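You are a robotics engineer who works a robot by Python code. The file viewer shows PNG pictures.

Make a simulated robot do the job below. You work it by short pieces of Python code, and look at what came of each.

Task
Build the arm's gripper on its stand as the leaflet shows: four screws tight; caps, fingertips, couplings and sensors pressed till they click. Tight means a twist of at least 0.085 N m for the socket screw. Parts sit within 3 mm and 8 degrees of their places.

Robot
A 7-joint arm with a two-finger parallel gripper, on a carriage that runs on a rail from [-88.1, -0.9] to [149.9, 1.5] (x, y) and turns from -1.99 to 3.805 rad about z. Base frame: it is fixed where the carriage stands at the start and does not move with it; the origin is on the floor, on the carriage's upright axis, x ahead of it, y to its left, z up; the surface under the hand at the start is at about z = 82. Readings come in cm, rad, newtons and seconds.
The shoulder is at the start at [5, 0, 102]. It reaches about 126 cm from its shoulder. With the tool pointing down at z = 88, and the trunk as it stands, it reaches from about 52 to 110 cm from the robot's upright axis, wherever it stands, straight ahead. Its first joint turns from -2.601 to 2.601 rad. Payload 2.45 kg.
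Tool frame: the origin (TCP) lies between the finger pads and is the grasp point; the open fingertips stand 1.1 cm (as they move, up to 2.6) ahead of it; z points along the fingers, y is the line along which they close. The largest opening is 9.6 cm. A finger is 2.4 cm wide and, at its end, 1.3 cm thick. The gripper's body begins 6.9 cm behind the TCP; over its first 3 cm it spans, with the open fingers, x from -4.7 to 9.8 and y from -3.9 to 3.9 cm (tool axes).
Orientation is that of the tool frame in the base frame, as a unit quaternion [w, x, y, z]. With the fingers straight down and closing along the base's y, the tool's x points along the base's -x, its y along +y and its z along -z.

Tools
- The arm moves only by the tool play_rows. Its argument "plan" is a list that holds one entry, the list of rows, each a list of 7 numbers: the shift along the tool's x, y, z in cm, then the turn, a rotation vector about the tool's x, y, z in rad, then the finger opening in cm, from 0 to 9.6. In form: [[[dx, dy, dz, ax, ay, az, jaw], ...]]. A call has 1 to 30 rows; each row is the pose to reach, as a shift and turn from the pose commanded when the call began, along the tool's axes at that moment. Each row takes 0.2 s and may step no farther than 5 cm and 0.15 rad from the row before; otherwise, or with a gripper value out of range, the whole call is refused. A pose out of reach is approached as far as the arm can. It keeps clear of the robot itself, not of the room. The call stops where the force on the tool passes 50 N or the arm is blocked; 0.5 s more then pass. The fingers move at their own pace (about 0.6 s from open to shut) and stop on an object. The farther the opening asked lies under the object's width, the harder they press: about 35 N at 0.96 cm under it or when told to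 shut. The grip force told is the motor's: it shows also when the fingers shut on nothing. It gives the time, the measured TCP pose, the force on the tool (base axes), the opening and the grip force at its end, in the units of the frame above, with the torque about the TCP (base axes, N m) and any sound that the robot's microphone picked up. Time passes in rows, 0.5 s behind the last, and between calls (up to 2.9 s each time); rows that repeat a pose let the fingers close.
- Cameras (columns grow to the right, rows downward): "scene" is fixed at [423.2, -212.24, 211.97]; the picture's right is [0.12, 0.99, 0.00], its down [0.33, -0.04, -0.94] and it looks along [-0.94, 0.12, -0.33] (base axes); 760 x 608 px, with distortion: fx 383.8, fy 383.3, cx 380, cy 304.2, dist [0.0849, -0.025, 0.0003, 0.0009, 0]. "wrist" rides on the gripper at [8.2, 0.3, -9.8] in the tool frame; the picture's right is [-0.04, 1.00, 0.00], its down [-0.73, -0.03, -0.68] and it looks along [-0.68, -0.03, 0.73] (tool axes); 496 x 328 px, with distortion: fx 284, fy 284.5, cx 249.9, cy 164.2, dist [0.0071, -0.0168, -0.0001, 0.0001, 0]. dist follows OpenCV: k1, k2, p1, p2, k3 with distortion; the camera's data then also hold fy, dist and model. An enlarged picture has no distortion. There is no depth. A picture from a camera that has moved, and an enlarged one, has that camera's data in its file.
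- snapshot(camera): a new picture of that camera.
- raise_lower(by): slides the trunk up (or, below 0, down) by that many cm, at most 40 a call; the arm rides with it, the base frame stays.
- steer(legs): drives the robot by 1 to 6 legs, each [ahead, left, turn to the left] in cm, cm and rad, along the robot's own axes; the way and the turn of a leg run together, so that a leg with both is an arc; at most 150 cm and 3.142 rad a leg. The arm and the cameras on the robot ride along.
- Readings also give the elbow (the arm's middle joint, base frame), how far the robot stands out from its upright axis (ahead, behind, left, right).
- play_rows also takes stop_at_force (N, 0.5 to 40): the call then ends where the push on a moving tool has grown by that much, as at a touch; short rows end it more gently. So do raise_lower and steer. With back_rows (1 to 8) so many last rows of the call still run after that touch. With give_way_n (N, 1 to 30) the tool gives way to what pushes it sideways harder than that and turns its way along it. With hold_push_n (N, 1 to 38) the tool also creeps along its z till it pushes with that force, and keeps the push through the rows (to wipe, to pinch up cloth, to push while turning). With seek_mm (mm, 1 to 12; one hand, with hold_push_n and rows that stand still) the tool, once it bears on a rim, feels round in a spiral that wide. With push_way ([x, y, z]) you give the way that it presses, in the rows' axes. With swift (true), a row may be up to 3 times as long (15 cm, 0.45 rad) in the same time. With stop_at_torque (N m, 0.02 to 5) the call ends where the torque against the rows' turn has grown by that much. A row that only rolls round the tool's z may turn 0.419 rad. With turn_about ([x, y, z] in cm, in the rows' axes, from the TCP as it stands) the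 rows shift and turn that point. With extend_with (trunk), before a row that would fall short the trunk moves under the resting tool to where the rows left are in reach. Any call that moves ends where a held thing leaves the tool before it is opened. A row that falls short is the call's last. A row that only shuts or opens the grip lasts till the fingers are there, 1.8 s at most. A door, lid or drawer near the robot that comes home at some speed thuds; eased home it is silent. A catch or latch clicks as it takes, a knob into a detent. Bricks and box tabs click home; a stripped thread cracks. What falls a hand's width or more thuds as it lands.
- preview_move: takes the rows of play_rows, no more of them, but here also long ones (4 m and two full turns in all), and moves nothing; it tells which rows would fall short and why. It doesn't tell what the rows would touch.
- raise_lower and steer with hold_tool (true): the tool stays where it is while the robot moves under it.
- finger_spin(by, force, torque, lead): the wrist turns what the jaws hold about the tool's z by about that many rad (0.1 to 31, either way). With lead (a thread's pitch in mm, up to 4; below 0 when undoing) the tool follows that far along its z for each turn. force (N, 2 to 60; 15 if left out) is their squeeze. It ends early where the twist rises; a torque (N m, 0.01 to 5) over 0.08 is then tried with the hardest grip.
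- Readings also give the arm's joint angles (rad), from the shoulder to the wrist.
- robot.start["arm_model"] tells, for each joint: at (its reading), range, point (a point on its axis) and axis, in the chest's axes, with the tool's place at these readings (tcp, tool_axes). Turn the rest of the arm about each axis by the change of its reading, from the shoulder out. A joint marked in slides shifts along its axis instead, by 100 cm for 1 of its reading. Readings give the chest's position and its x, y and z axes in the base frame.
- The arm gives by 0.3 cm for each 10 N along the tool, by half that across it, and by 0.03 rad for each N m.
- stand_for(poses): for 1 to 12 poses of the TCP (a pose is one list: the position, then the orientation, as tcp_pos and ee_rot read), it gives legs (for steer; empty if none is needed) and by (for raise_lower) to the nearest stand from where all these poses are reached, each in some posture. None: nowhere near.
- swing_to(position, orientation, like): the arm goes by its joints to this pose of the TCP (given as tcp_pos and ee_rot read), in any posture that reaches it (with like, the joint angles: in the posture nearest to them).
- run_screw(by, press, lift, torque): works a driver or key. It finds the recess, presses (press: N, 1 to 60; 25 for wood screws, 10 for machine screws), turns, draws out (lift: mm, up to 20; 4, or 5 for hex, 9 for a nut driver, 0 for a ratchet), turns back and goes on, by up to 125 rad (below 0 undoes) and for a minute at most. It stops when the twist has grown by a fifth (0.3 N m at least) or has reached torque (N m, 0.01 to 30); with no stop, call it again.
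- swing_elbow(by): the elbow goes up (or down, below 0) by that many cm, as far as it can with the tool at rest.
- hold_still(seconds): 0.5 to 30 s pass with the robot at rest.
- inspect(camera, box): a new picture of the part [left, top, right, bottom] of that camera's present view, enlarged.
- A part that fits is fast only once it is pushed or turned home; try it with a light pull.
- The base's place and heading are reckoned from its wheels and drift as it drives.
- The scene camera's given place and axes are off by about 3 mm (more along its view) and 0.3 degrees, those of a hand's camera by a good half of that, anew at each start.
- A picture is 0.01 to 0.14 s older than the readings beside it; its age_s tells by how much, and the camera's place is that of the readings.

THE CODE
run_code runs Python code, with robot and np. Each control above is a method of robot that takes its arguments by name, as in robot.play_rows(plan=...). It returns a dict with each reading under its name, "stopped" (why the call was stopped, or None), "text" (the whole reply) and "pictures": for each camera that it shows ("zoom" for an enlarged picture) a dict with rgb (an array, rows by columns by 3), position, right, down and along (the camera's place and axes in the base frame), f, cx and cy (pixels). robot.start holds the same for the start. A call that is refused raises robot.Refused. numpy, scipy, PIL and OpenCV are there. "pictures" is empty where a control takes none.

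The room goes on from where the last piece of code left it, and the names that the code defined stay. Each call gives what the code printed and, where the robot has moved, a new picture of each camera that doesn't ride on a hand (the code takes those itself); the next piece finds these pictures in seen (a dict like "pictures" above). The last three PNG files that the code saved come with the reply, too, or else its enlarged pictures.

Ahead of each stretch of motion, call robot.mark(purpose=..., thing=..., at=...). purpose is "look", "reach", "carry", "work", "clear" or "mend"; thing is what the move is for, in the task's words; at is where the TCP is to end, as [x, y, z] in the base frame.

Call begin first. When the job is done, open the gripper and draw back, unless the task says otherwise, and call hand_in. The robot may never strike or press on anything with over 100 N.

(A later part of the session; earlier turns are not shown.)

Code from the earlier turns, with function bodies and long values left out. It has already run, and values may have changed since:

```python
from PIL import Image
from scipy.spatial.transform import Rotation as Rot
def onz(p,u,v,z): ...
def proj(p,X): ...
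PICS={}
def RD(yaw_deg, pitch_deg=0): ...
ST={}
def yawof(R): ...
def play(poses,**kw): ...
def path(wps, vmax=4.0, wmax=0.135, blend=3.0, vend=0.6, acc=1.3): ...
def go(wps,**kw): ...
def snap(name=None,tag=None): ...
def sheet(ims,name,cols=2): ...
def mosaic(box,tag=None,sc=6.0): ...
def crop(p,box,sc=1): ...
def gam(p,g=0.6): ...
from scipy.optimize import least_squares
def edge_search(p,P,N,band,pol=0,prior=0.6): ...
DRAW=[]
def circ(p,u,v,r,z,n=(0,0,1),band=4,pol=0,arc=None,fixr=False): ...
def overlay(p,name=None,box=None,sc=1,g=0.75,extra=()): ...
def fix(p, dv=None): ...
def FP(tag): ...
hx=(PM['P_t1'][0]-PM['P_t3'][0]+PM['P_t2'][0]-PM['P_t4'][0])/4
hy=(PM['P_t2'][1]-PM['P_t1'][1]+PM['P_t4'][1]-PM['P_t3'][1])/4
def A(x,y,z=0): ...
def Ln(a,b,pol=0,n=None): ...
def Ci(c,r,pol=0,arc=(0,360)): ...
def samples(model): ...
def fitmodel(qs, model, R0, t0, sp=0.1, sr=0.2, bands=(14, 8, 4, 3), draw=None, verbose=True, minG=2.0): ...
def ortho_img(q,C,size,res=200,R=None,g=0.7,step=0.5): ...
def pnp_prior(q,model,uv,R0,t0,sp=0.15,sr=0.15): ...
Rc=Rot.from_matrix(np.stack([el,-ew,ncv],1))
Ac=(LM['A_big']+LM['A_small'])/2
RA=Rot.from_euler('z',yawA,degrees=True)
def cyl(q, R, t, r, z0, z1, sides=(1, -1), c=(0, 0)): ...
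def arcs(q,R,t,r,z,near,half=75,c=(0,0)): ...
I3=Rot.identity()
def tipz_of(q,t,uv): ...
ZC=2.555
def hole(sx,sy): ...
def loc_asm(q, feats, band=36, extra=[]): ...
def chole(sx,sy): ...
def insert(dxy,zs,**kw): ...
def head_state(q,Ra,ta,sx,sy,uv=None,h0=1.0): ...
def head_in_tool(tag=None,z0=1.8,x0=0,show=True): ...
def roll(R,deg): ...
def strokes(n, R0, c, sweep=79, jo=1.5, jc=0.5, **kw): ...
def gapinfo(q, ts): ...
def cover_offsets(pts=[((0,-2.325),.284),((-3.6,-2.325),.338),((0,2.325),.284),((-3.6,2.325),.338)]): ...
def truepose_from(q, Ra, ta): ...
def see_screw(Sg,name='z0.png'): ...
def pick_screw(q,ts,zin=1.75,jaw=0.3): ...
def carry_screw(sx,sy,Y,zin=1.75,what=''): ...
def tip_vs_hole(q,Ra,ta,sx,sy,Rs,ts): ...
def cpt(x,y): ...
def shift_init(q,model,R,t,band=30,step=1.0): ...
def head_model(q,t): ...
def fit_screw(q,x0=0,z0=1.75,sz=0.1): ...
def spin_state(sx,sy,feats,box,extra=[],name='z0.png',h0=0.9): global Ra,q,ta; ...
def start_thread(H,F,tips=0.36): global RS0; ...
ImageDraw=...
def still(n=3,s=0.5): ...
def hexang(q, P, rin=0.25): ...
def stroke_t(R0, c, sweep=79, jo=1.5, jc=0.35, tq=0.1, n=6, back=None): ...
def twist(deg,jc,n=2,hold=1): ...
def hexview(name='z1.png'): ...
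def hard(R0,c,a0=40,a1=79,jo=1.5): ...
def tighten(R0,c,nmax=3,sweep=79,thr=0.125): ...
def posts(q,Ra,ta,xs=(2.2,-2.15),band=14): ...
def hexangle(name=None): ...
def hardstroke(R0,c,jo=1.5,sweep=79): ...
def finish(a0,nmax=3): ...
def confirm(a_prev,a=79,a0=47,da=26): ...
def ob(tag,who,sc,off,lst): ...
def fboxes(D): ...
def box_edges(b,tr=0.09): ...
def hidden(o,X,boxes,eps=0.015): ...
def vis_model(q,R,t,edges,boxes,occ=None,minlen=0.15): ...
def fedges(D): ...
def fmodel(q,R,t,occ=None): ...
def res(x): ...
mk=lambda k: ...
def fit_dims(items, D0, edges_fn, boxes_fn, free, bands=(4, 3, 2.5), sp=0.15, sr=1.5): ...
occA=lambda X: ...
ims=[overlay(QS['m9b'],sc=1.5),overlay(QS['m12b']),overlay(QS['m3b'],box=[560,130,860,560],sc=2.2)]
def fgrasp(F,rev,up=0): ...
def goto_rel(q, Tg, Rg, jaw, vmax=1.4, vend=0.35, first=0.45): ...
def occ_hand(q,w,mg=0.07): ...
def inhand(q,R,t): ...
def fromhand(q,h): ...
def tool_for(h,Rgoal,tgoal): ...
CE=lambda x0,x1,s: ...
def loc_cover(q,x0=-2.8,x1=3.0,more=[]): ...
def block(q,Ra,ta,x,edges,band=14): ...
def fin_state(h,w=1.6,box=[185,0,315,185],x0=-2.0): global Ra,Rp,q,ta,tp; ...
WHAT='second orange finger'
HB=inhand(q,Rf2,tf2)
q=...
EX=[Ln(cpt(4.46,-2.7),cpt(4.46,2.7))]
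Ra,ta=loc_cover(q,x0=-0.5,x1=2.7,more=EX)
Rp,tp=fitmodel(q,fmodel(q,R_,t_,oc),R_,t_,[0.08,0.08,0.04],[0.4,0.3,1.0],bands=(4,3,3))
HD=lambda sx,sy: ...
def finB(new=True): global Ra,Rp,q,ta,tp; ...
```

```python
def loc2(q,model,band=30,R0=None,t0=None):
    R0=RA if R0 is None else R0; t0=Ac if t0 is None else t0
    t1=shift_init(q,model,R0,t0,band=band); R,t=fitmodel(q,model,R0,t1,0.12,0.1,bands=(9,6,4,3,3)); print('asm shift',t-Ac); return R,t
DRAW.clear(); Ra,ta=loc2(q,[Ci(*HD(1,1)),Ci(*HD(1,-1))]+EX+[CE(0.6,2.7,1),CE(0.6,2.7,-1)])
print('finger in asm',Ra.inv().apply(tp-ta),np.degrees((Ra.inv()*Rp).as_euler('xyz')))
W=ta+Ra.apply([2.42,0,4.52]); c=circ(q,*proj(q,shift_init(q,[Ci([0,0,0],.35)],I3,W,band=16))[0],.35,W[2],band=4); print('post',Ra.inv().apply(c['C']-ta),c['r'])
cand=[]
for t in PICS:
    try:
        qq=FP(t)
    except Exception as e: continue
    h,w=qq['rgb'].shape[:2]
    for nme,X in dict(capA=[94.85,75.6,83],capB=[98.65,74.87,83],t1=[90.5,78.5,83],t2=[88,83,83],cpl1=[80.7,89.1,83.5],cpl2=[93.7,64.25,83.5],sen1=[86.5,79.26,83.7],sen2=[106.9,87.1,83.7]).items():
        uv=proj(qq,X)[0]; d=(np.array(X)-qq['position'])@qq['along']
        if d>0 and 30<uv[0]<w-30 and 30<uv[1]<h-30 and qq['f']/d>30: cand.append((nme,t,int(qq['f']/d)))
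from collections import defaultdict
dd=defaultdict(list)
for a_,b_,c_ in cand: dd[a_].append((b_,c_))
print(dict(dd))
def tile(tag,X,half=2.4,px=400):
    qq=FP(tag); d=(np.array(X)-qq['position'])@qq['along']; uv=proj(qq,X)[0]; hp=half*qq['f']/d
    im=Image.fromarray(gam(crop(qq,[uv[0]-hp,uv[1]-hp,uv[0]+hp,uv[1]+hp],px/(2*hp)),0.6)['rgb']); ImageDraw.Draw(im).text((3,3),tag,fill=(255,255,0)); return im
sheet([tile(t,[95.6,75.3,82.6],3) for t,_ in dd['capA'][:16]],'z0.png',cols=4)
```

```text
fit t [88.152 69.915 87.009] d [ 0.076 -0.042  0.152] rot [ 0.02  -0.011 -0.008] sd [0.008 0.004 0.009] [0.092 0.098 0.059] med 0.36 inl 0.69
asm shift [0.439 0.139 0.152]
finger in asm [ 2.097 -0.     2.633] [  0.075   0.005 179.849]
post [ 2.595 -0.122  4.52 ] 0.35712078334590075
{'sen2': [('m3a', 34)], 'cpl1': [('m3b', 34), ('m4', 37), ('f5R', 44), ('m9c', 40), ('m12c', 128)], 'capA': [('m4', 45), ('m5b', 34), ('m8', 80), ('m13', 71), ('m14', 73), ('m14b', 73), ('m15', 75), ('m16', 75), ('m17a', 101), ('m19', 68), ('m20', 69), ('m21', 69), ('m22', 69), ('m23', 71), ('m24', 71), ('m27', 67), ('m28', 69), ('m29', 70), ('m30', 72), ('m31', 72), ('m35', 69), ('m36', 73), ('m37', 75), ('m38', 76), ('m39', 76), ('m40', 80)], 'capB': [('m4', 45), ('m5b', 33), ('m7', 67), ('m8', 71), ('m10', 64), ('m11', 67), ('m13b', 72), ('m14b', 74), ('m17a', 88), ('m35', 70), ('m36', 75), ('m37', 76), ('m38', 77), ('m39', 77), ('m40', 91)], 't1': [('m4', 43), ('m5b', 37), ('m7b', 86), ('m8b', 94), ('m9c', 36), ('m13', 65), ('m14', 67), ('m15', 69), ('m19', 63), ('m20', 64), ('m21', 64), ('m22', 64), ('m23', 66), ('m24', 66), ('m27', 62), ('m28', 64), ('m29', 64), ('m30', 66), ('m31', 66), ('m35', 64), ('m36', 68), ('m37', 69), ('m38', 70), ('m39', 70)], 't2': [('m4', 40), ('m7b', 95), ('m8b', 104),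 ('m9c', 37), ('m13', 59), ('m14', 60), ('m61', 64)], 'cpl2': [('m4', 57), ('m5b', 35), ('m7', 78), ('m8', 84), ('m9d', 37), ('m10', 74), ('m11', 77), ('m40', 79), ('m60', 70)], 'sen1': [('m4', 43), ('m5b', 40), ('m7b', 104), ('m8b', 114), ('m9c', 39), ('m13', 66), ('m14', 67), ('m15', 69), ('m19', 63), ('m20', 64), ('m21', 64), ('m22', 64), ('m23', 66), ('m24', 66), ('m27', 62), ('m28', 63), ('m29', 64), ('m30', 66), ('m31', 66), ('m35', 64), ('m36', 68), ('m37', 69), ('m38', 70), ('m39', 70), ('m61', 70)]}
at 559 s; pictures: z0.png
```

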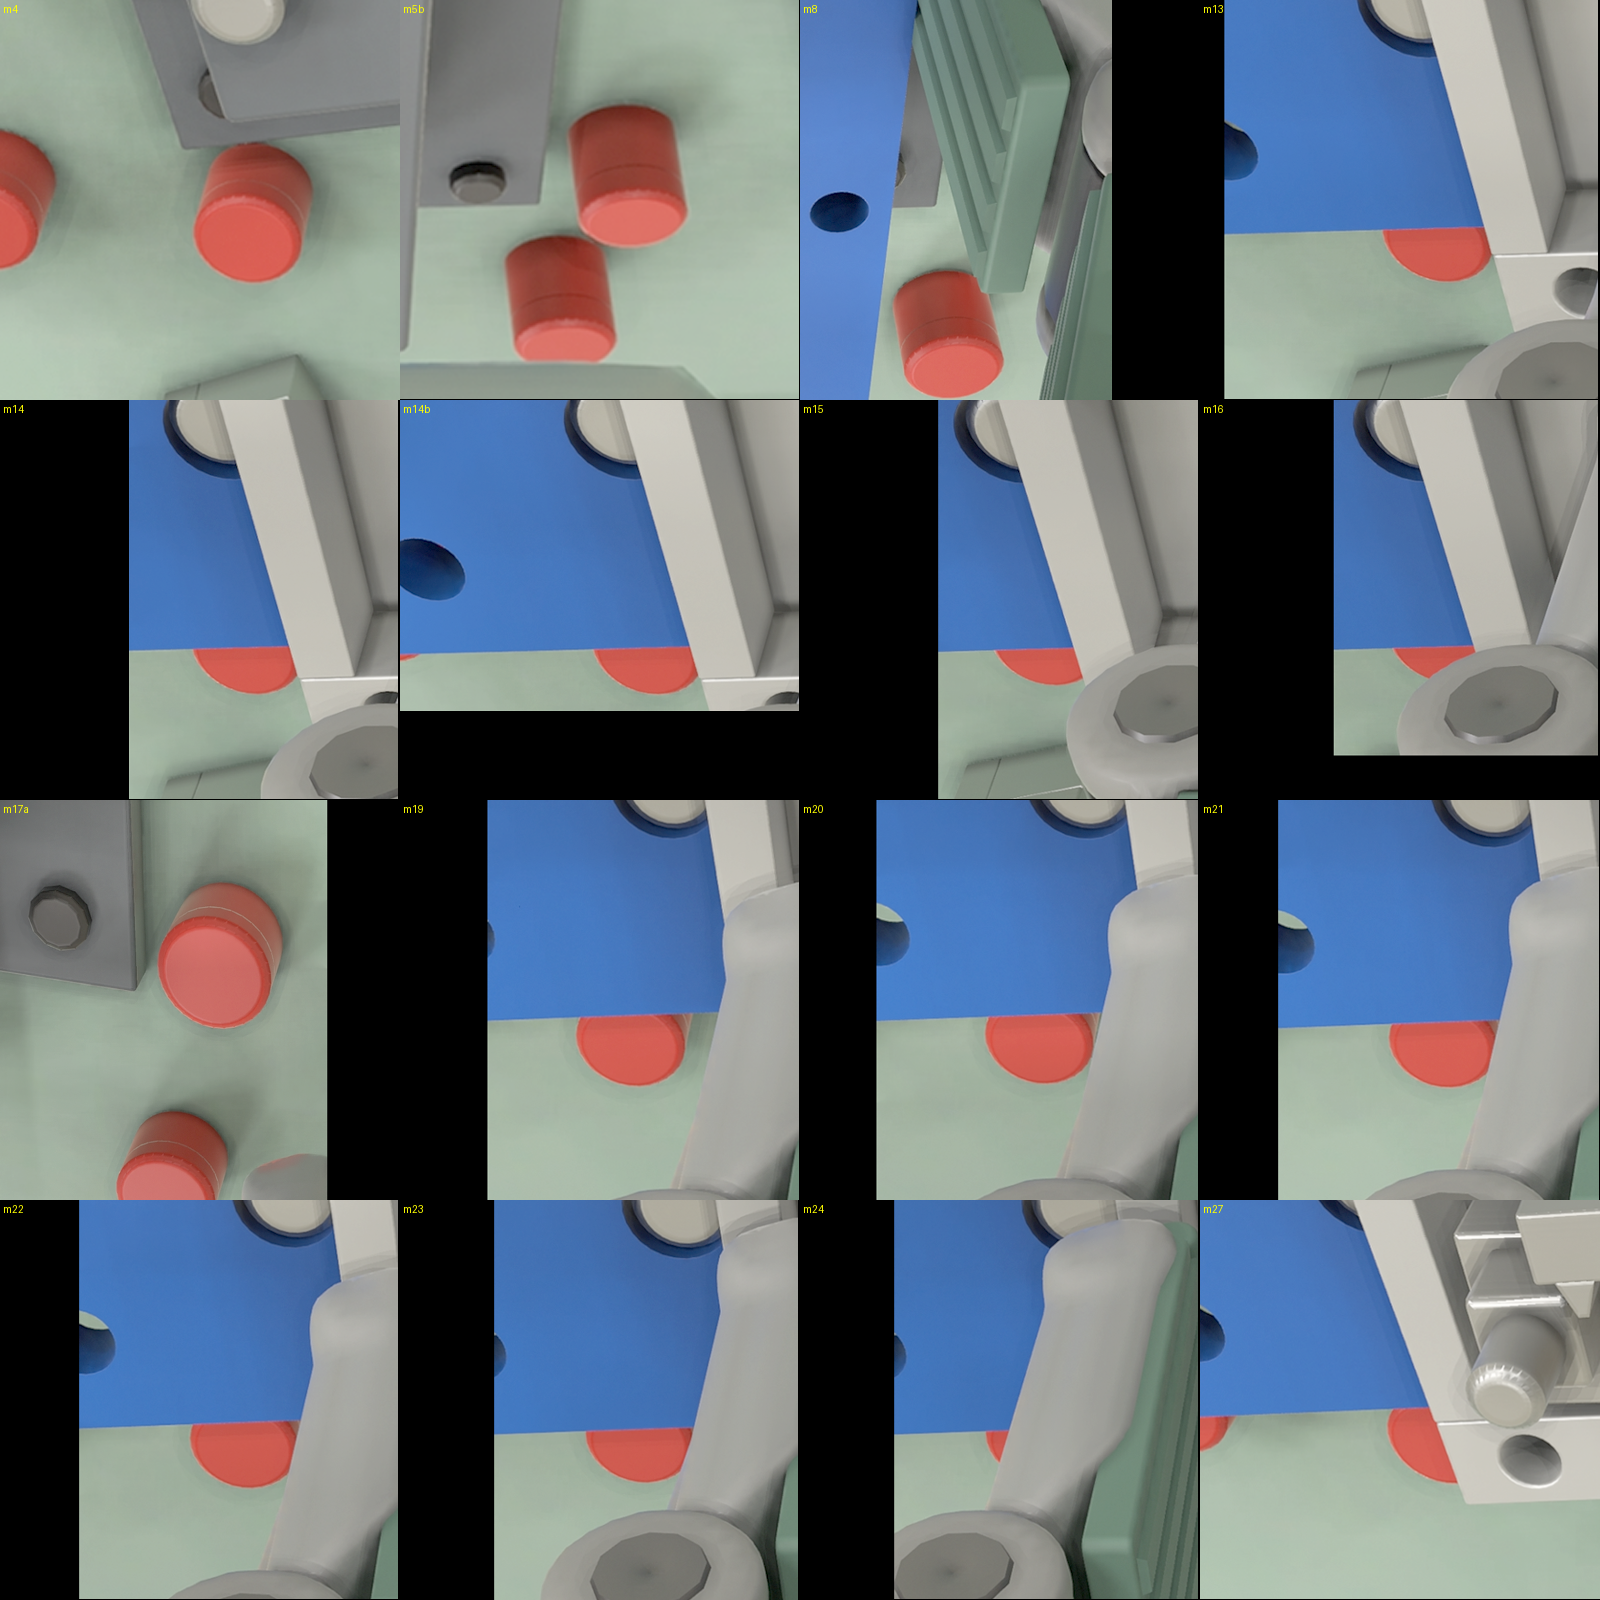

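```python
def loc_pts(q,pts,uv,model):
    R,t=pnp_prior(q,np.array(pts),np.array(uv),RA,Ac,0.3,0.1); R,t=fitmodel(q,model,R,t,0.12,0.1,bands=(5,3,3)); print('asm shift',t-Ac); return R,t
DRAW.clear(); Ra,ta=loc_pts(q,[HD(1,1)[0],HD(1,-1)[0]],[(94,345),(638,325)],[Ci(*HD(1,1)),Ci(*HD(1,-1))]+EX+[CE(0.6,2.7,1),CE(0.6,2.7,-1)])
print('finger in asm',Ra.inv().apply(tp-ta),np.degrees((Ra.inv()*Rp).as_euler('xyz')))
W=ta+Ra.apply([2.42,0,4.52]); c=circ(q,*proj(q,shift_init(q,[Ci([0,0,0],.35)],I3,W,band=10))[0],.35,W[2],band=4); print('post',Ra.inv().apply(c['C']-ta),c['r'])
def fit_rev(views,prof,x0,free,bands=(6,4,3,3)):
    # bodies of revolution standing upright. views: (q, key of body, offset prior sd); prof(q,t,D) gives the model; D dims
    D=dict(x0); keys=[k for k in free]; offs=[np.zeros(3) for v in views]
    for bd in bands:
        data=[]
        for (qq,b),o in zip(views,offs):
            t=np.array([D[b+'x'],D[b+'y'],ZT])+o; M=prof(qq,t,D); X,T,I=samples(M); P=proj(qq,X+t); N=proj(qq,X+T*0.01+t)-P; N=np.stack([N[:,1],-N[:,0]],1); N/=np.linalg.norm(N,axis=1)[:,None]
            E,g=edge_search(qq,P,N,bd); data.append((g>2,E,N))
        def f(x):
            Dx=dict(D); Dx.update(zip(keys,x)); out=[]
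            for j,((qq,b),(k,E,N)) in enumerate(zip(views,data)):
                o=x[len(keys)+3*j:len(keys)+3*j+3]; t=np.array([Dx[b+'x'],Dx[b+'y'],ZT])+o; X,T,I=samples(prof(qq,t,Dx)); r_=((proj(qq,X+t)-E)*N).sum(1)[k]; out+=[np.sign(r_)*np.sqrt(np.log1p(r_**2))/1.5,o/0.07]
            return np.concatenate(out)
        s_=least_squares(f,np.r_[[D[k] for k in keys],np.concatenate(offs)],x_scale=0.01); D.update(zip(keys,s_.x)); offs=list(s_.x[len(keys):].reshape(-1,3))
    ims=[]
    for (qq,b),o in zip(views,offs):
        t=np.array([D[b+'x'],D[b+'y'],ZT])+o; X,T,I=samples(prof(qq,t,D)); P=proj(qq,X+t)
        for i in set(I): DRAW.append((qq,P[I==i],None))
        c_=(P.min(0)+P.max(0))/2; hp=int((P.max(0)-P.min(0)).max()*0.65); c_=c_.astype(int); ims.append(overlay(qq,box=[c_[0]-hp,c_[1]-hp,c_[0]+hp,c_[1]+hp],sc=200/hp,g=0.65))
    print({k:round(float(v),3) for k,v in D.items()},np.round(offs,2).tolist()); return D,ims
ZT=81.9
def fixn(M,n=14): return [e[:4]+(n,) if e[0]=='l' else e for e in M]
def cap_prof(qq,t,D): return fixn([Ci([0,0,D['h']],D['ri'])]+arcs(qq,I3,t,D['r'],D['h']-D['ch'],False,half=60)+arcs(qq,I3,t,D['r'],0.02,True,half=60)+cyl(qq,I3,t,D['r'],0.1,D['h']-0.2))
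CAP,ims=fit_rev([(FP('m17a'),'A'),(FP('m4'),'A'),(FP('m5b'),'A'),(FP('m4'),'B'),(FP('m8'),'B'),(FP('m40'),'B')],cap_prof,dict(h=1.45,ri=0.66,r=0.76,ch=0.1,Ax=94.85,Ay=75.65,Bx=98.65,By=74.87),['h','ri','r','ch','Ax','Ay','Bx','By'],bands=(9,6,4,3,3))
sheet(ims,'z0.png',cols=3)
ortho_img(FP('m17a'),np.array([96,75,82.3]),6,res=120).save('z1.png')
```

```text
fit t [87.775 69.889 86.866] d [ 0.008 -0.023 -0.002] rot [-0.099 -0.032 -0.054] sd [0.007 0.004 0.009] [0.084 0.096 0.046] med 0.30 inl 0.88
asm shift [0.062 0.113 0.009]
finger in asm [2.475 0.02  2.776] [ -0.074  -0.015 179.969]
post [2.464 0.01  4.52 ] 0.34930983803024823
Traceback (most recent call last):
  File "code164", line 29, in <module>
    CAP,ims=fit_rev([(FP('m17a'),'A'),(FP('m4'),'A'),(FP('m5b'),'A'),(FP('m4'),'B'),(FP('m8'),'B'),(FP('m40'),'B')],cap_prof,dict(h=1.45,ri=0.66,r=0.76,ch=0.1,Ax=94.85,Ay=75.65,Bx=98.65,By=74.87),['h','ri','r','ch','Ax','Ay','Bx','By'],bands=(9,6,4,3,3))
            ~~~~~~~^^^^^^^^^^^^^^^^^^^^^^^^^^^^^^^^^^^^^^^^^^^^^^^^^^^^^^^^^^^^^^^^^^^^^^^^^^^^^^^^^^^^^^^^^^^^^^^^^^^^^^^^^^^^^^^^^^^^^^^^^^^^^^^^^^^^^^^^^^^^^^^^^^^^^^^^^^^^^^^^^^^^^^^^^^^^^^^^^^^^^^^^^^^^^^^^^^^^^^^^^^^^^^^^^^^^^^^^^^^^^^^^^^^^^^^^^^^
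  File "code164", line 19, in fit_rev
    s_=least_squares(f,np.r_[[D[k] for k in keys],np.concatenate(offs)],x_scale=0.01); D.update(zip(keys,s_.x)); offs=list(s_.x[len(keys):].reshape(-1,3))
  File "code164", line 17, in f
    o=x[len(keys)+3*j:len(keys)+3*j+3]; t=np.array([Dx[b+'x'],Dx[b+'y'],ZT])+o; X,T,I=samples(prof(qq,t,Dx)); r_=((proj(qq,X+t)-E)*N).sum(1)[k]; out+=[np.sign(r_)*np.sqrt(np.log1p(r_**2))/1.5,o/0.07]
                                                                                                                   ~~~~~~~~~~~~^~
ValueError: operands could not be broadcast together with shapes (87,2) (88,2)
at 559 s; pictures: none, as the robot has not moved
```

```python
def cap_prof(qq,t,D): return fixn([Ci([0,0,D['h']],D['ri'])]+arcs(qq,I3,t,D['r'],D['h']-D['ch'],False,half=62)+arcs(qq,I3,t,D['r'],0.02,True,half=62)+cyl(qq,I3,t,D['r'],0.1,D['h']-0.2))
DRAW.clear()
CAP,ims=fit_rev([(FP('m17a'),'A'),(FP('m4'),'A'),(FP('m5b'),'A'),(FP('m4'),'B'),(FP('m8'),'B'),(FP('m40'),'B')],cap_prof,dict(h=1.45,ri=0.66,r=0.76,ch=0.1,Ax=94.85,Ay=75.65,Bx=98.65,By=74.87),['h','ri','r','ch','Ax','Ay','Bx','By'],bands=(9,6,4,3,3))
sheet(ims,'z0.png',cols=3)
ortho_img(FP('m17a'),np.array([96,75,82.3]),6,res=120).save('z1.png')
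```

```text
{'h': 1.492, 'ri': 0.674, 'r': 0.789, 'ch': 0.108, 'Ax': 94.864, 'Ay': 75.592, 'Bx': 98.707, 'By': 74.873} [[0.0, 0.01, -0.01], [0.0, -0.02, 0.01], [-0.01, 0.01, -0.02], [-0.02, -0.01, -0.0], [0.01, -0.01, 0.0], [0.0, 0.01, -0.01]]
at 559 s; pictures: z0.png, z1.png
```

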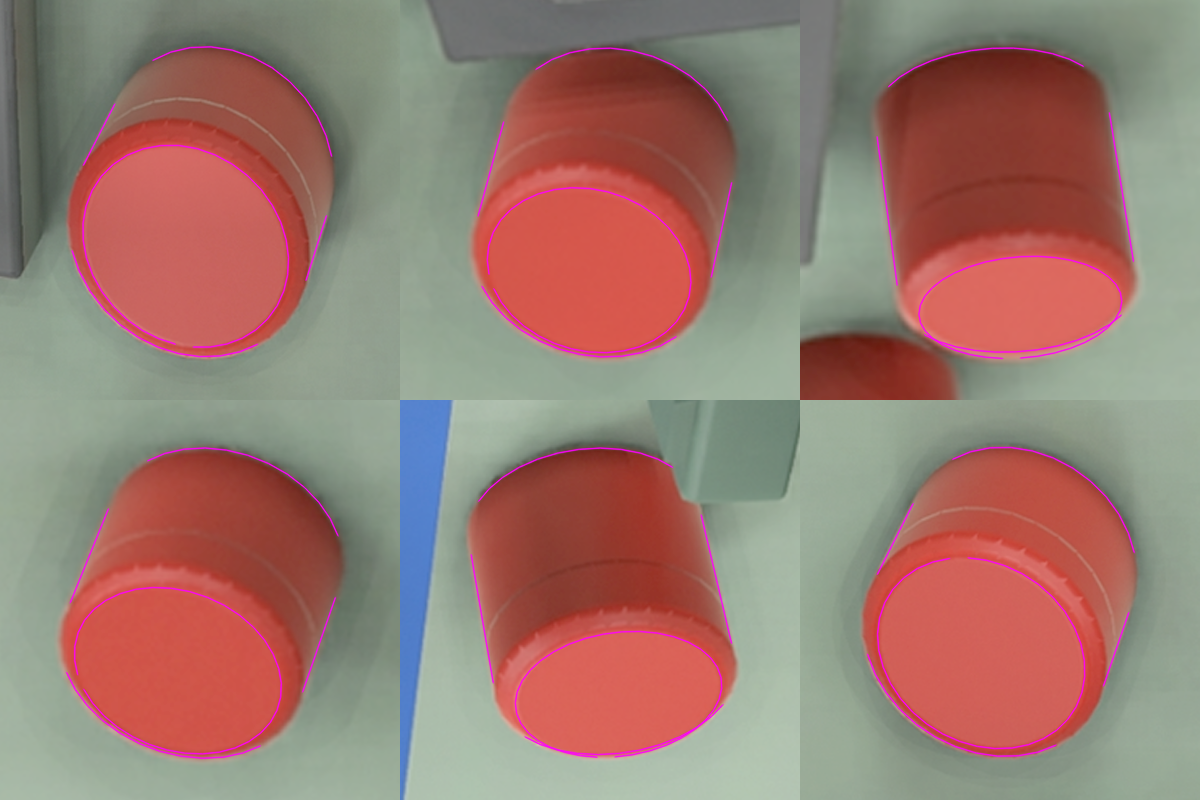

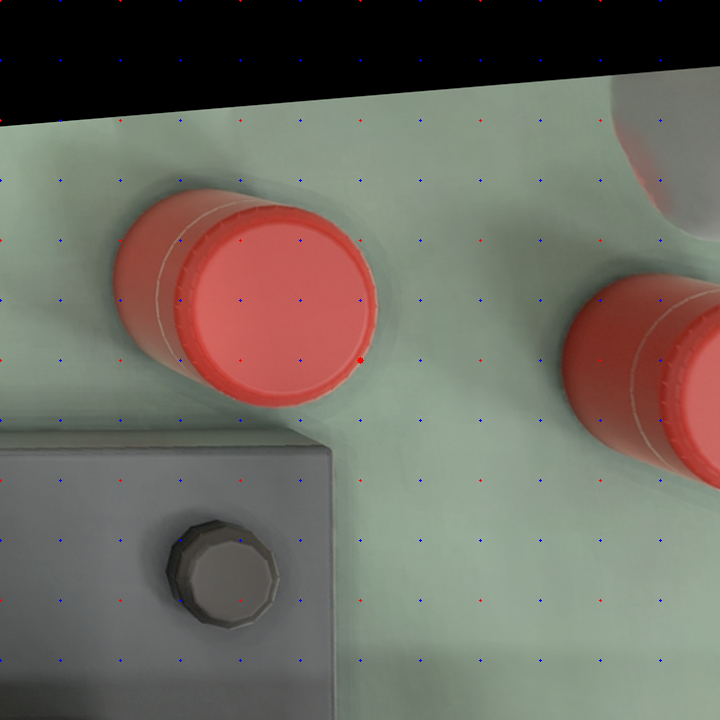

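```python
def look(Y): return np.array([np.cos(np.radians(Y)),np.sin(np.radians(Y)),0])
c=ST['cp'].copy(); R0=ST['cR']; robot.mark(purpose='clear',thing=WHAT,at=list(c+[0,0,4.6]))
play([(c,R0,2.5)])
WHAT='first red cap'; Cb=np.array([CAP['Bx'],CAP['By'],ZT]); Y=195; G=Cb-0.42*look(Y)+[0,0,0.55+2.57]
robot.mark(purpose='reach',thing=WHAT,at=list(G))
ps=path([(c+[0,0,4.4],R0,2.5),(G+[0.2,0.1,11.5],RD(Y),2.5),(G+[0,0,5],RD(Y),2.5),(G+[0,0,2.4],RD(Y),2.5)],blend=1.5)
print(len(ps)); r=play(ps)
def see_rev(prof,D,t0,half=(38,45,30),band=24,name='z0.png',sz=0.06):
    global q
    p=fix(snap()); uv=proj(p,t0+[0,0,D['h']/2])[0]; q=fix(mosaic([uv[0]-half[0],max(0,uv[1]-half[1]),uv[0]+half[0],uv[1]+half[2]])); DRAW.clear()
    t1=shift_init(q,prof(q,t0,D),I3,t0,band=band); R,t=fitmodel(q,prof(q,t1,D),I3,t1,[0.2,0.2,sz],[0.1,0.1,0.01],bands=(5,3,3))
    print('in tool',q['tR'].inv().apply(t-q['tp'])); overlay(q,name,sc=1.6); return t
tc=see_rev(cap_prof,CAP,Cb,half=(39,26,26)); p=snap(); Image.fromarray(p['rgb']).resize((992,656),Image.LANCZOS).save('z1.png')
```

```text
t=560.1 p=[88.82, 69.88, 94.55] yaw=-179.54 z=(0.006,-0.002) F=[-0.1, -0.6, 0.4] T=[0.02, 0.01, -0.01] w=2.46 g=0.1 q=[-1.073, 1.607, 0.103, 0.103, -0.007, -1.611, -1.581] stopped=None
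   >> mean force: [-0.08, -0.14, 0.16] | joints allow a turn about the tool's z of: [4.538, -1.396]
9
t=562.4 p=[99.18, 75.1, 87.49] yaw=-165.07 z=(-0.006,-0.001) F=[-0.6, -0.2, -0.3] T=[-0.03, -0.03, 0.01] w=2.46 g=0.1 q=[-0.927, 1.506, 0.134, 0.134, 0.005, -1.508, -1.979] stopped=None
   >> joints allow a turn about the tool's z of: [4.887, -0.873]
fit t [98.809 74.816 81.901] d [-0.004  0.002  0.001] rot [ 0.014 -0.004  0.   ] sd [0.019 0.005 0.033] [0.096 0.097 0.01 ] med 0.55 inl 0.70
in tool [-0.322 -0.02   5.568]
at 562 s; pictures: scene, z0.png, z1.png
```

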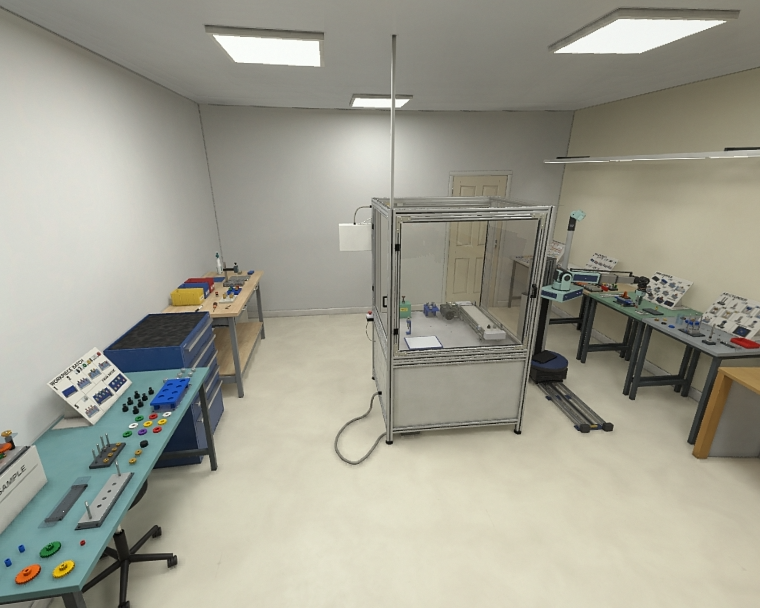

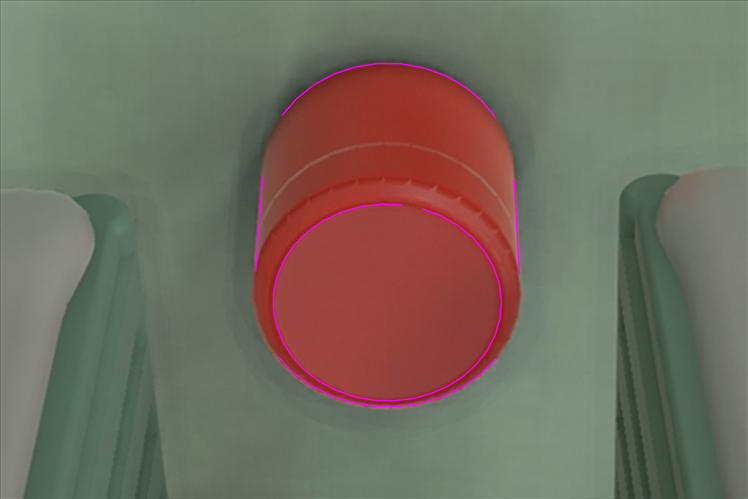

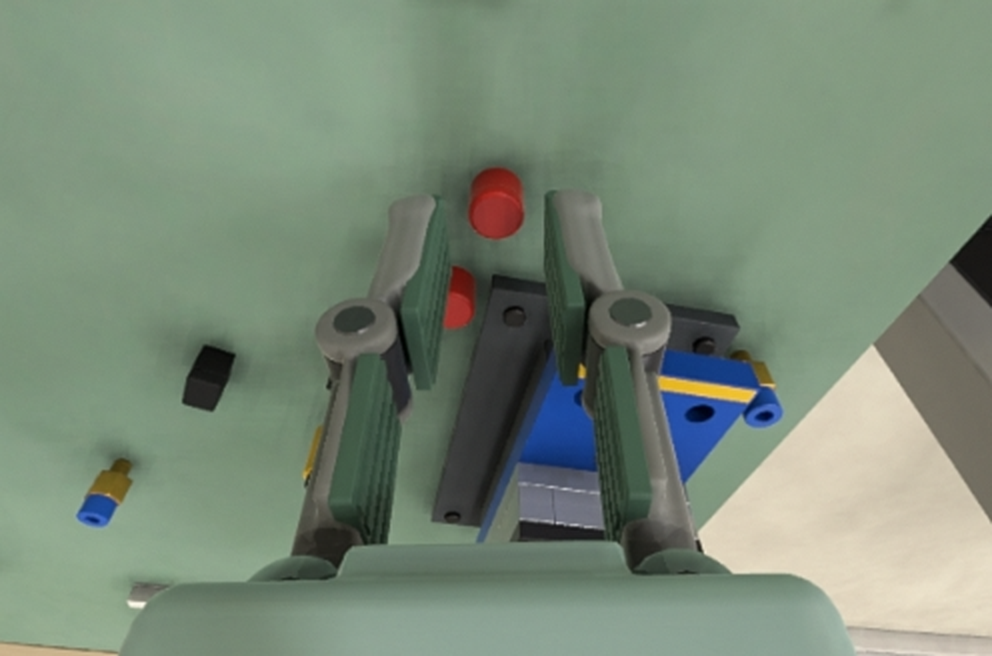

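```python
def grab_rev(q,t,xo,zb,jaw_open,jaw_shut,dy=-0.03):
    # the body's base point is to end at tool (xo,0,zb)
    Rg=RD(yawof(q['tR'])); Tg=t-Rg.apply([xo,0,zb])+[0,dy,0]; c0=ST['cp'].copy(); T=c0+(Tg-q['tp']); R0=ST['cR']
    ps=path([(np.r_[T[:2],c0[2]+0.45*(T[2]-c0[2])],R0,jaw_open),(T,R0,jaw_open)],vmax=1.3,vend=0.35,blend=0.5)
    return play(ps+[(T,R0,jaw_open-0.05),(T,R0,jaw_shut)])
r=grab_rev(q,tc,-0.42,3.12,2.5,0.3)
if 1.3<r['gripper_width']<1.75:
    Rt=RD(180.5); T=A(2.465,0.03,5.0)-Rt.apply([-0.42,0,3.12]); p0=ST['cp'].copy(); R0=ST['cR']; j=ST['jaw']
    robot.mark(purpose='carry',thing=WHAT,at=list(T+[0,0,-1.35]))
    r=go([(p0+[0.1,0.1,11.5],R0,j),(T+[0.5,0.2,1.5],Rt,j),(T,Rt,j)],blend=2.0)
    q=fix(mosaic([180,0,320,185])); DRAW.clear(); overlay(q,'z0.png')
```

```text
t=564.3 p=[99.07, 74.98, 84.98] yaw=-165.07 z=(-0.006,-0.001) F=[-0.3, 0.5, 0.2] T=[0.01, 0.0, 0.0] w=1.59 g=35.4 q=[-0.927, 1.473, 0.134, 0.134, 0.005, -1.475, -1.979] stopped=None
   >> mean force: [-0.03, 0.05, -0.07] | joints allow a turn about the tool's z of: [4.887, -0.873]
t=566.6 p=[90.73, 70.05, 95.06] yaw=-179.43 z=(-0.002,-0.004) F=[0.5, 0.5, -0.2] T=[0.01, -0.01, 0.02] w=1.59 g=34.6 q=[-1.044, 1.614, 0.105, 0.105, -0.002, -1.62, -1.614] stopped=None
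   >> joints allow a turn about the tool's z of: [4.538, -1.396]
at 567 s; pictures: scene, z0.png
```

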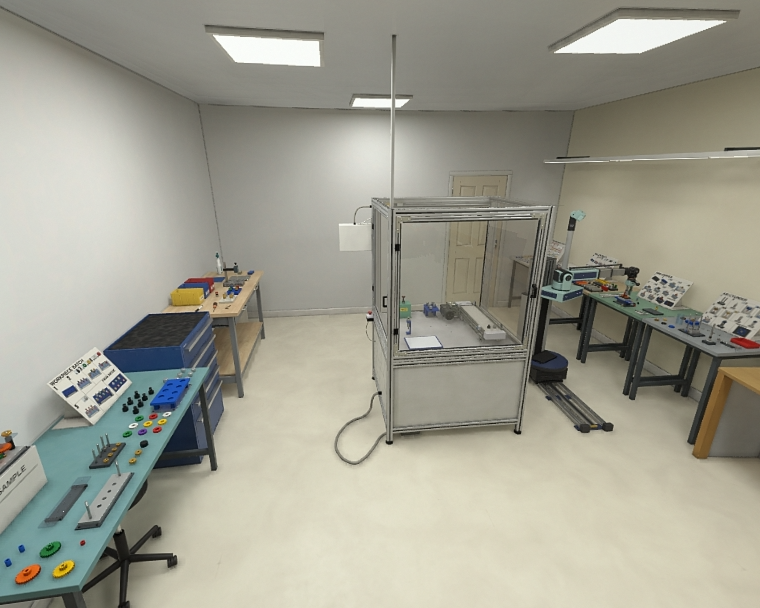

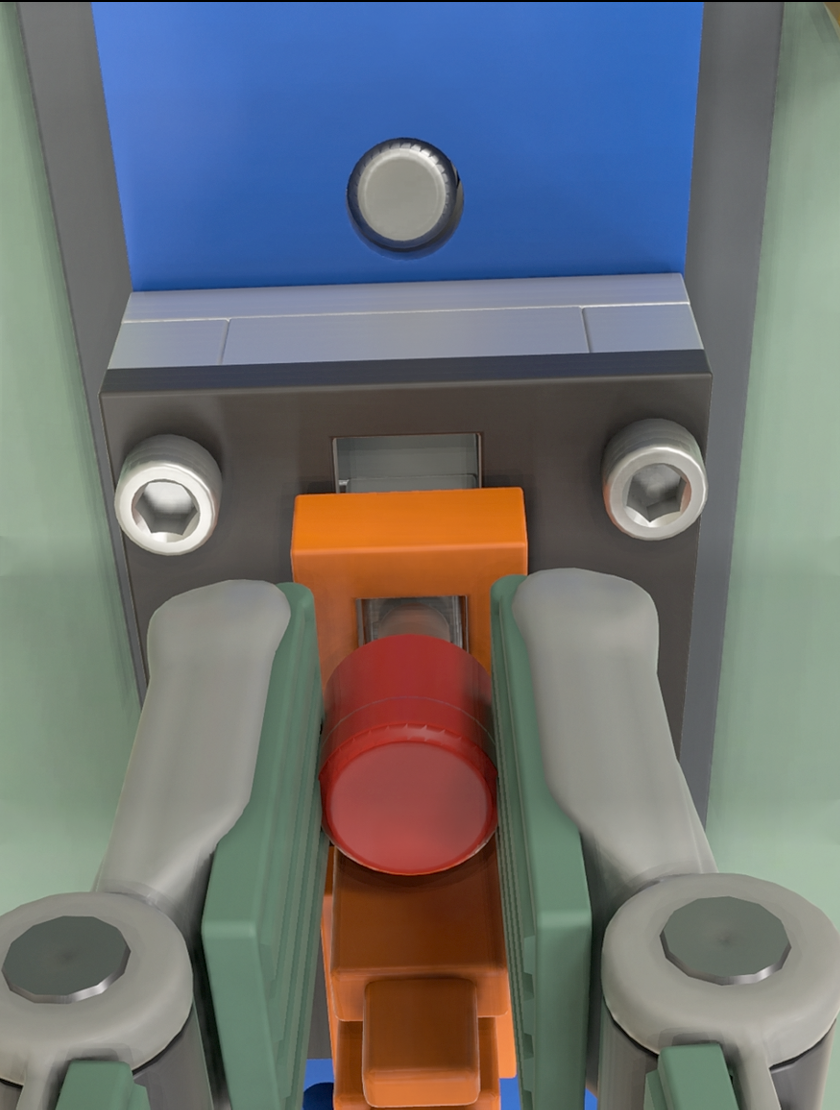

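```python
def find_heads(q,sx,band=30):
    uv=[]
    for sy in(1,-1):
        W=A(*HD(sx,sy)[0]); t1=shift_init(q,head_model(q,W)+[Ci([0,0,0],.44)],I3,W,band=band); uv.append(proj(q,t1)[0])
    return uv
def cap_state(sx,uv=None,hc=(-0.42,0,3.12),new=False,px=2.465):
    global q,Ra,ta,Rc,tcp_
    if new: q=fix(mosaic([180,20,320,185]))
    DRAW.clear(); uv=uv or find_heads(q,sx)
    Ra,ta=loc_pts(q,[HD(sx,1)[0],HD(sx,-1)[0]],uv,[Ci(*HD(sx,1)),Ci(*HD(sx,-1)),Ln(cpt(sx*4.46,-2.7),cpt(sx*4.46,2.7)),Ln([sx*4.7,2.893,0],[sx*7,2.893,0]),Ln([sx*4.7,-2.893,0],[sx*7,-2.893,0])])
    oc=occ_hand(q,1.58); t0=q['tp']+q['tR'].apply(hc); M=cap_prof(q,t0,CAP)[:3]
    t1=shift_init(q,M,I3,t0,band=20); Rc,tcp_=fitmodel(q,cap_prof(q,t1,CAP)[:3],I3,t1,[0.1,0.1,0.05],[0.5,0.5,0.01],bands=(4,3,3),verbose=False)
    print('cap in tool',q['tR'].inv().apply(tcp_-q['tp']),'in asm',Ra.inv().apply(tcp_-ta),'tilt',np.degrees(Rc.as_rotvec()))
    Rg=Ra*Rot.from_euler('z',180 if sx>0 else 0,degrees=True); tg=ta+Ra.apply([sx*px,0.02,2.70])
    cb=[(-.8,.8,-.8,.8,0,1.5)]; occ=lambda X:oc(X)|hidden(q['position']-tcp_,X-tcp_,cb,0)
    M=fmodel(q,Rg,tg,occ); Rg,tg=fitmodel(q,M,Rg,shift_init(q,M,Rg,tg,band=14),[0.1,0.1,0.02],[0.4,0.4,1.5],bands=(4,3,3),verbose=False)
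    print('orange finger in asm',Ra.inv().apply(tg-ta),np.degrees((Ra.inv()*Rg).as_euler('xyz')))
    overlay(q,'z0.png'); return Ra.inv().apply(tcp_-ta),Ra.inv().apply(tg-ta)
cap_state(1)
```

```text
fit t [87.722 69.84  86.848] d [ 0.004  0.006 -0.006] rot [ 0.003 -0.012 -0.095] sd [0.006 0.006 0.013] [0.063 0.097 0.057] med 0.18 inl 0.97
asm shift [ 0.01   0.064 -0.009]
cap in tool [-0.279 -0.001  3.066] in asm [2.606 0.036 5.185] tilt [-0.072 -0.09  -0.   ]
orange finger in asm [2.402 0.018 2.74 ] [  -0.096    1.379 -179.535]
at 567 s; pictures: z0.png
```

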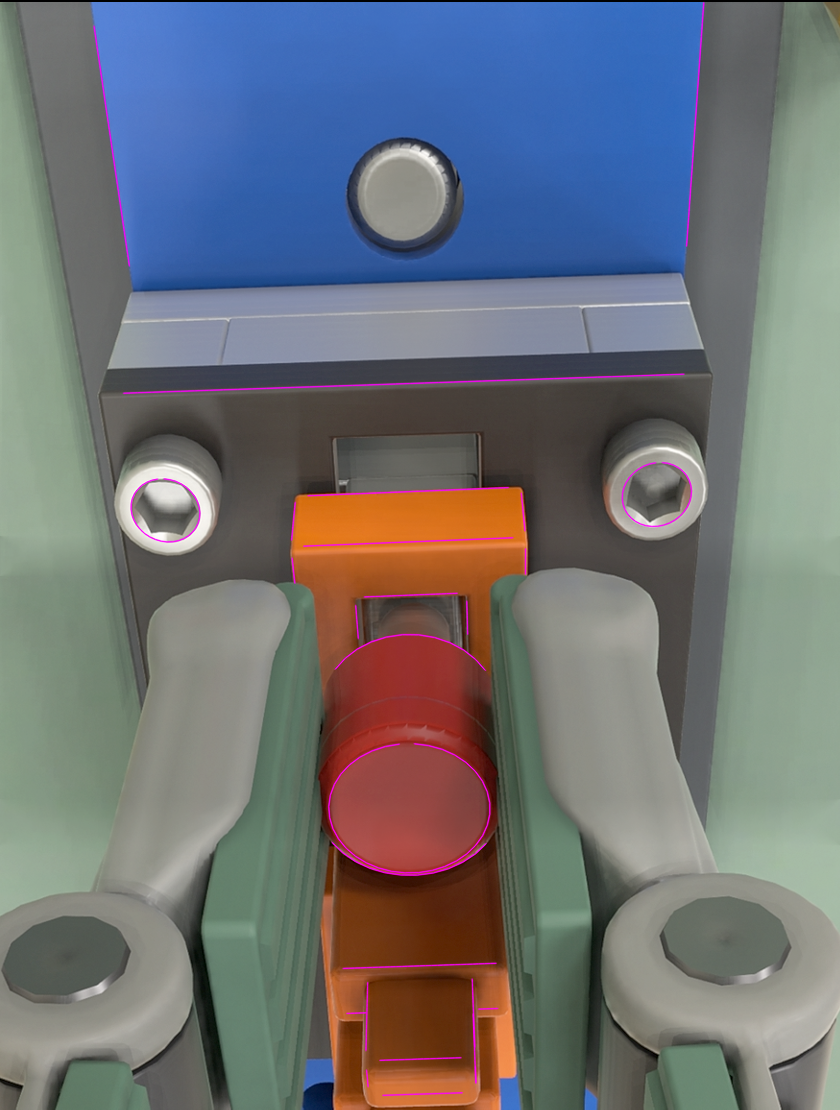

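```python
th=np.linspace(0,6.3,40); cir=np.stack([np.cos(th),np.sin(th),0*th],1); DRAW.clear()
ex=[ta+Ra.apply([2.464,0.01,3.62]+0.355*cir),ta+Ra.apply(np.array([[1,1,0],[1,-1,0],[-1,-1,0],[-1,1,0],[1,1,0]])*.457+[2.464,0.01,3.62])]
sheet([overlay(q,box=[330,500,500,600],sc=4.5,g=0.6),overlay(q,box=[330,500,500,600],sc=4.5,g=0.6,extra=ex)],'z0.png',cols=1) if False else None
sheet([overlay(q,box=[330,570,500,680],sc=4.5,g=0.6),overlay(q,box=[330,570,500,680],sc=4.5,g=0.6,extra=ex)],'z0.png',cols=2)
```

```text
at 567 s; pictures: z0.png
```

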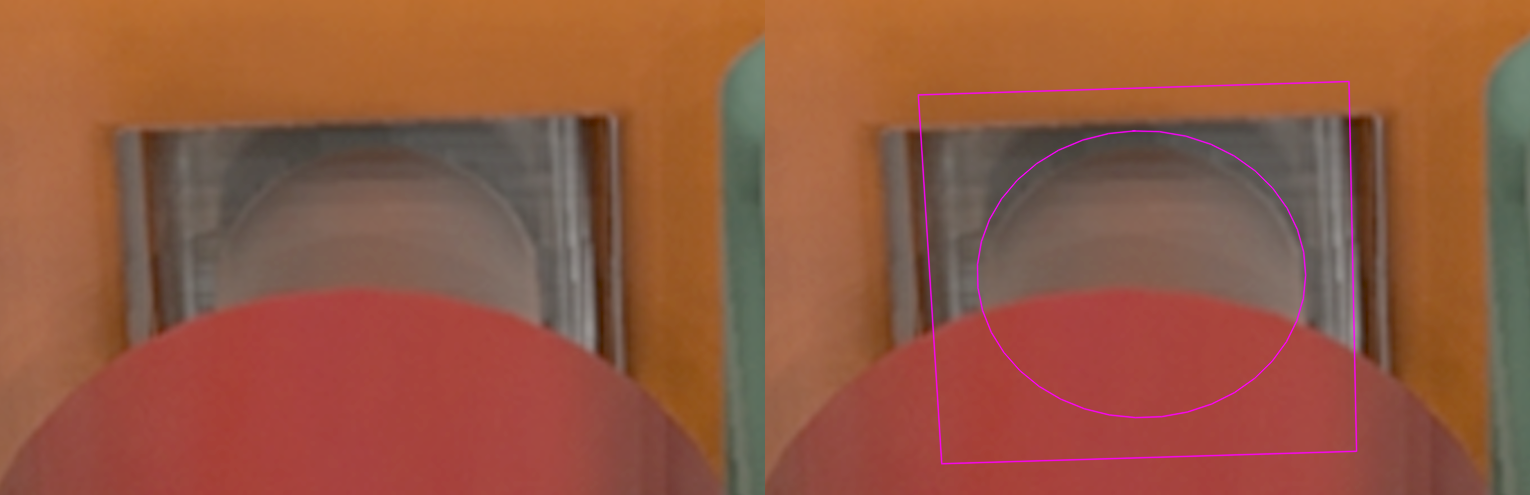

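```python
r=insert([-0.16,-0.06],[0.1,0.25,0.42,0.58,0.74,0.92,1.1,1.25,1.38,1.5,1.62,1.72],stop_at_force=6)
cap_state(1,hc=(-0.29,0,3.08),new=True)
```

```text
t=568.7 p=[90.39, 69.92, 94.38] yaw=-179.43 z=(-0.002,-0.004) F=[0.4, 0.0, 0.6] T=[0.02, -0.02, 0.04] w=1.59 g=34.9 q=[-1.045, 1.604, 0.103, 0.103, -0.002, -1.607, -1.613] stopped=stopped in row 8: the force on the tool changed by as much as was asked; the commanded pose now lies on the row's line, as far along as the tool got
   >> joints allow a turn about the tool's z of: [4.538, -1.396] | stopped in row 8: the force on the tool changed by as much as was asked; the commanded pose now lies on the row's line, as far along as the tool got
fit t [87.752 69.818 86.877] d [-0.002  0.004 -0.019] rot [-0.041 -0.012 -0.133] sd [0.007 0.006 0.013] [0.064 0.098 0.061] med 0.28 inl 0.93
asm shift [0.039 0.042 0.02 ]
cap in tool [-0.263 -0.001  3.045] in asm [ 2.423 -0.057  4.49 ] tilt [ 0.01  -0.121  0.   ]
orange finger in asm [ 2.299 -0.021  2.719] [  -0.26     0.947 -178.946]
at 569 s; pictures: scene, z0.png
```

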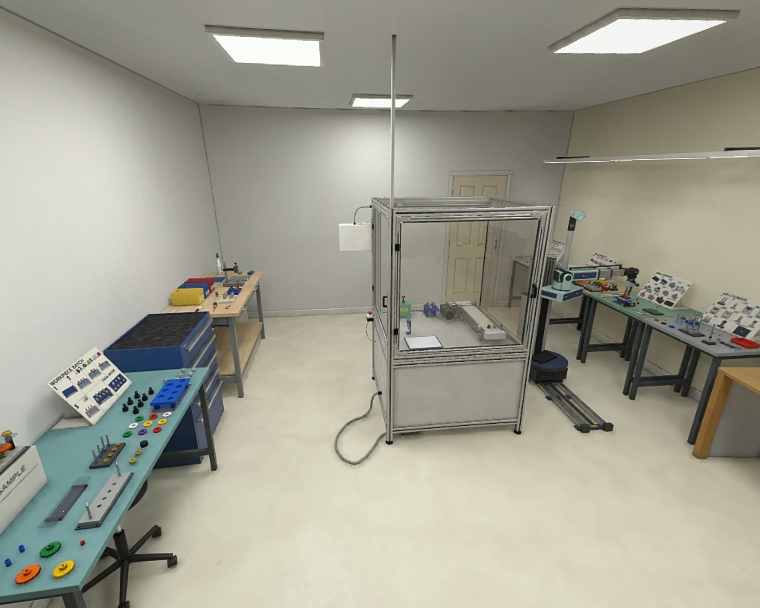

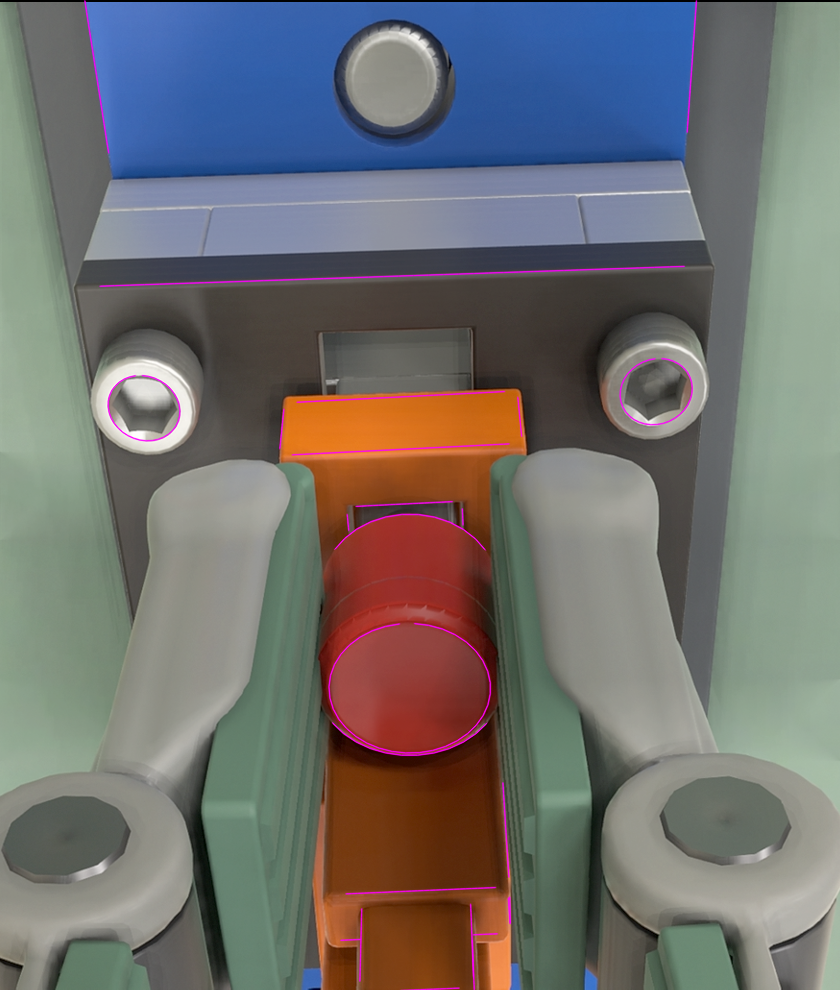

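```python
DRAW.clear()
ex=[ta+Ra.apply([2.44,0.01,3.66]+0.355*cir)]
sheet([overlay(q,box=[300,310,520,560],sc=3.5,g=0.6),overlay(q,box=[300,310,520,560],sc=3.5,g=0.6,extra=ex)],'z0.png',cols=2)
for z in(1.94,2.7): print(z,[np.round(Ra.inv().apply(onz(q,u,v,ta[2]+z)-ta),3) for u,v in((338,378),(470,373))])
```

```text
1.94 [array([3.196, 0.621, 1.94 ]), array([ 3.202, -0.67 ,  1.938])]
2.7 [array([3.581, 0.569, 2.7  ]), array([ 3.587, -0.658,  2.698])]
at 569 s; pictures: z0.png
```

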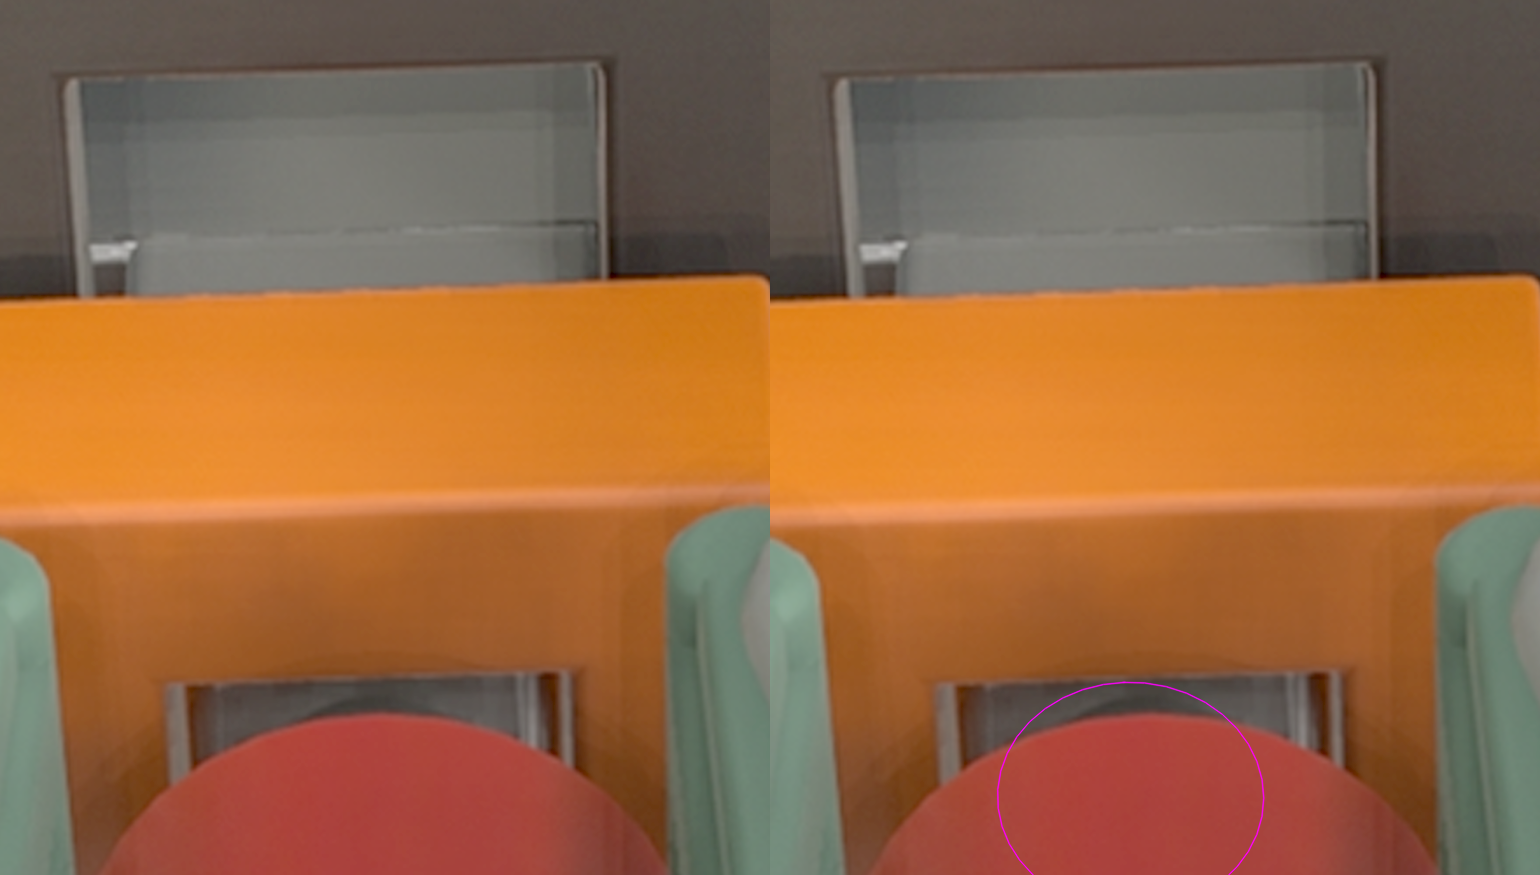

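```python
robot.mark(purpose='work',thing=WHAT,at=list(ST['cp']+[0,0,-0.8]))
r=insert([0,0.05],[0.05,0.13,0.25,0.4,0.55,0.7,0.85,1.0,1.1,1.2,1.3],stop_at_force=16)
cap_state(1,hc=(-0.27,0,3.06),new=True,px=2.35)
```

```text
t=571.1 p=[90.48, 70.07, 93.68] yaw=-179.43 z=(-0.002,0.004) F=[0.1, 1.6, 15.2] T=[0.03, 0.09, -0.02] w=1.59 g=34.8 q=[-1.045, 1.593, 0.103, 0.103, 0.002, -1.592, -1.613] stopped=None
   >> joints allow a turn about the tool's z of: [4.538, -1.396] | heard: snap
fit t [87.675 69.749 86.965] d [ 0.007 -0.002 -0.006] rot [ 0.001 -0.014 -0.057] sd [0.007 0.006 0.012] [0.063 0.098 0.061] med 0.31 inl 0.95
asm shift [-0.038 -0.027  0.108]
cap in tool [-0.268  0.002  3.048] in asm [ 2.392 -0.024  3.818] tilt [0.054 0.094 0.   ]
orange finger in asm [ 2.327 -0.005  2.7  ] [ -0.099   0.594 179.777]
at 571 s; pictures: scene, z0.png
```

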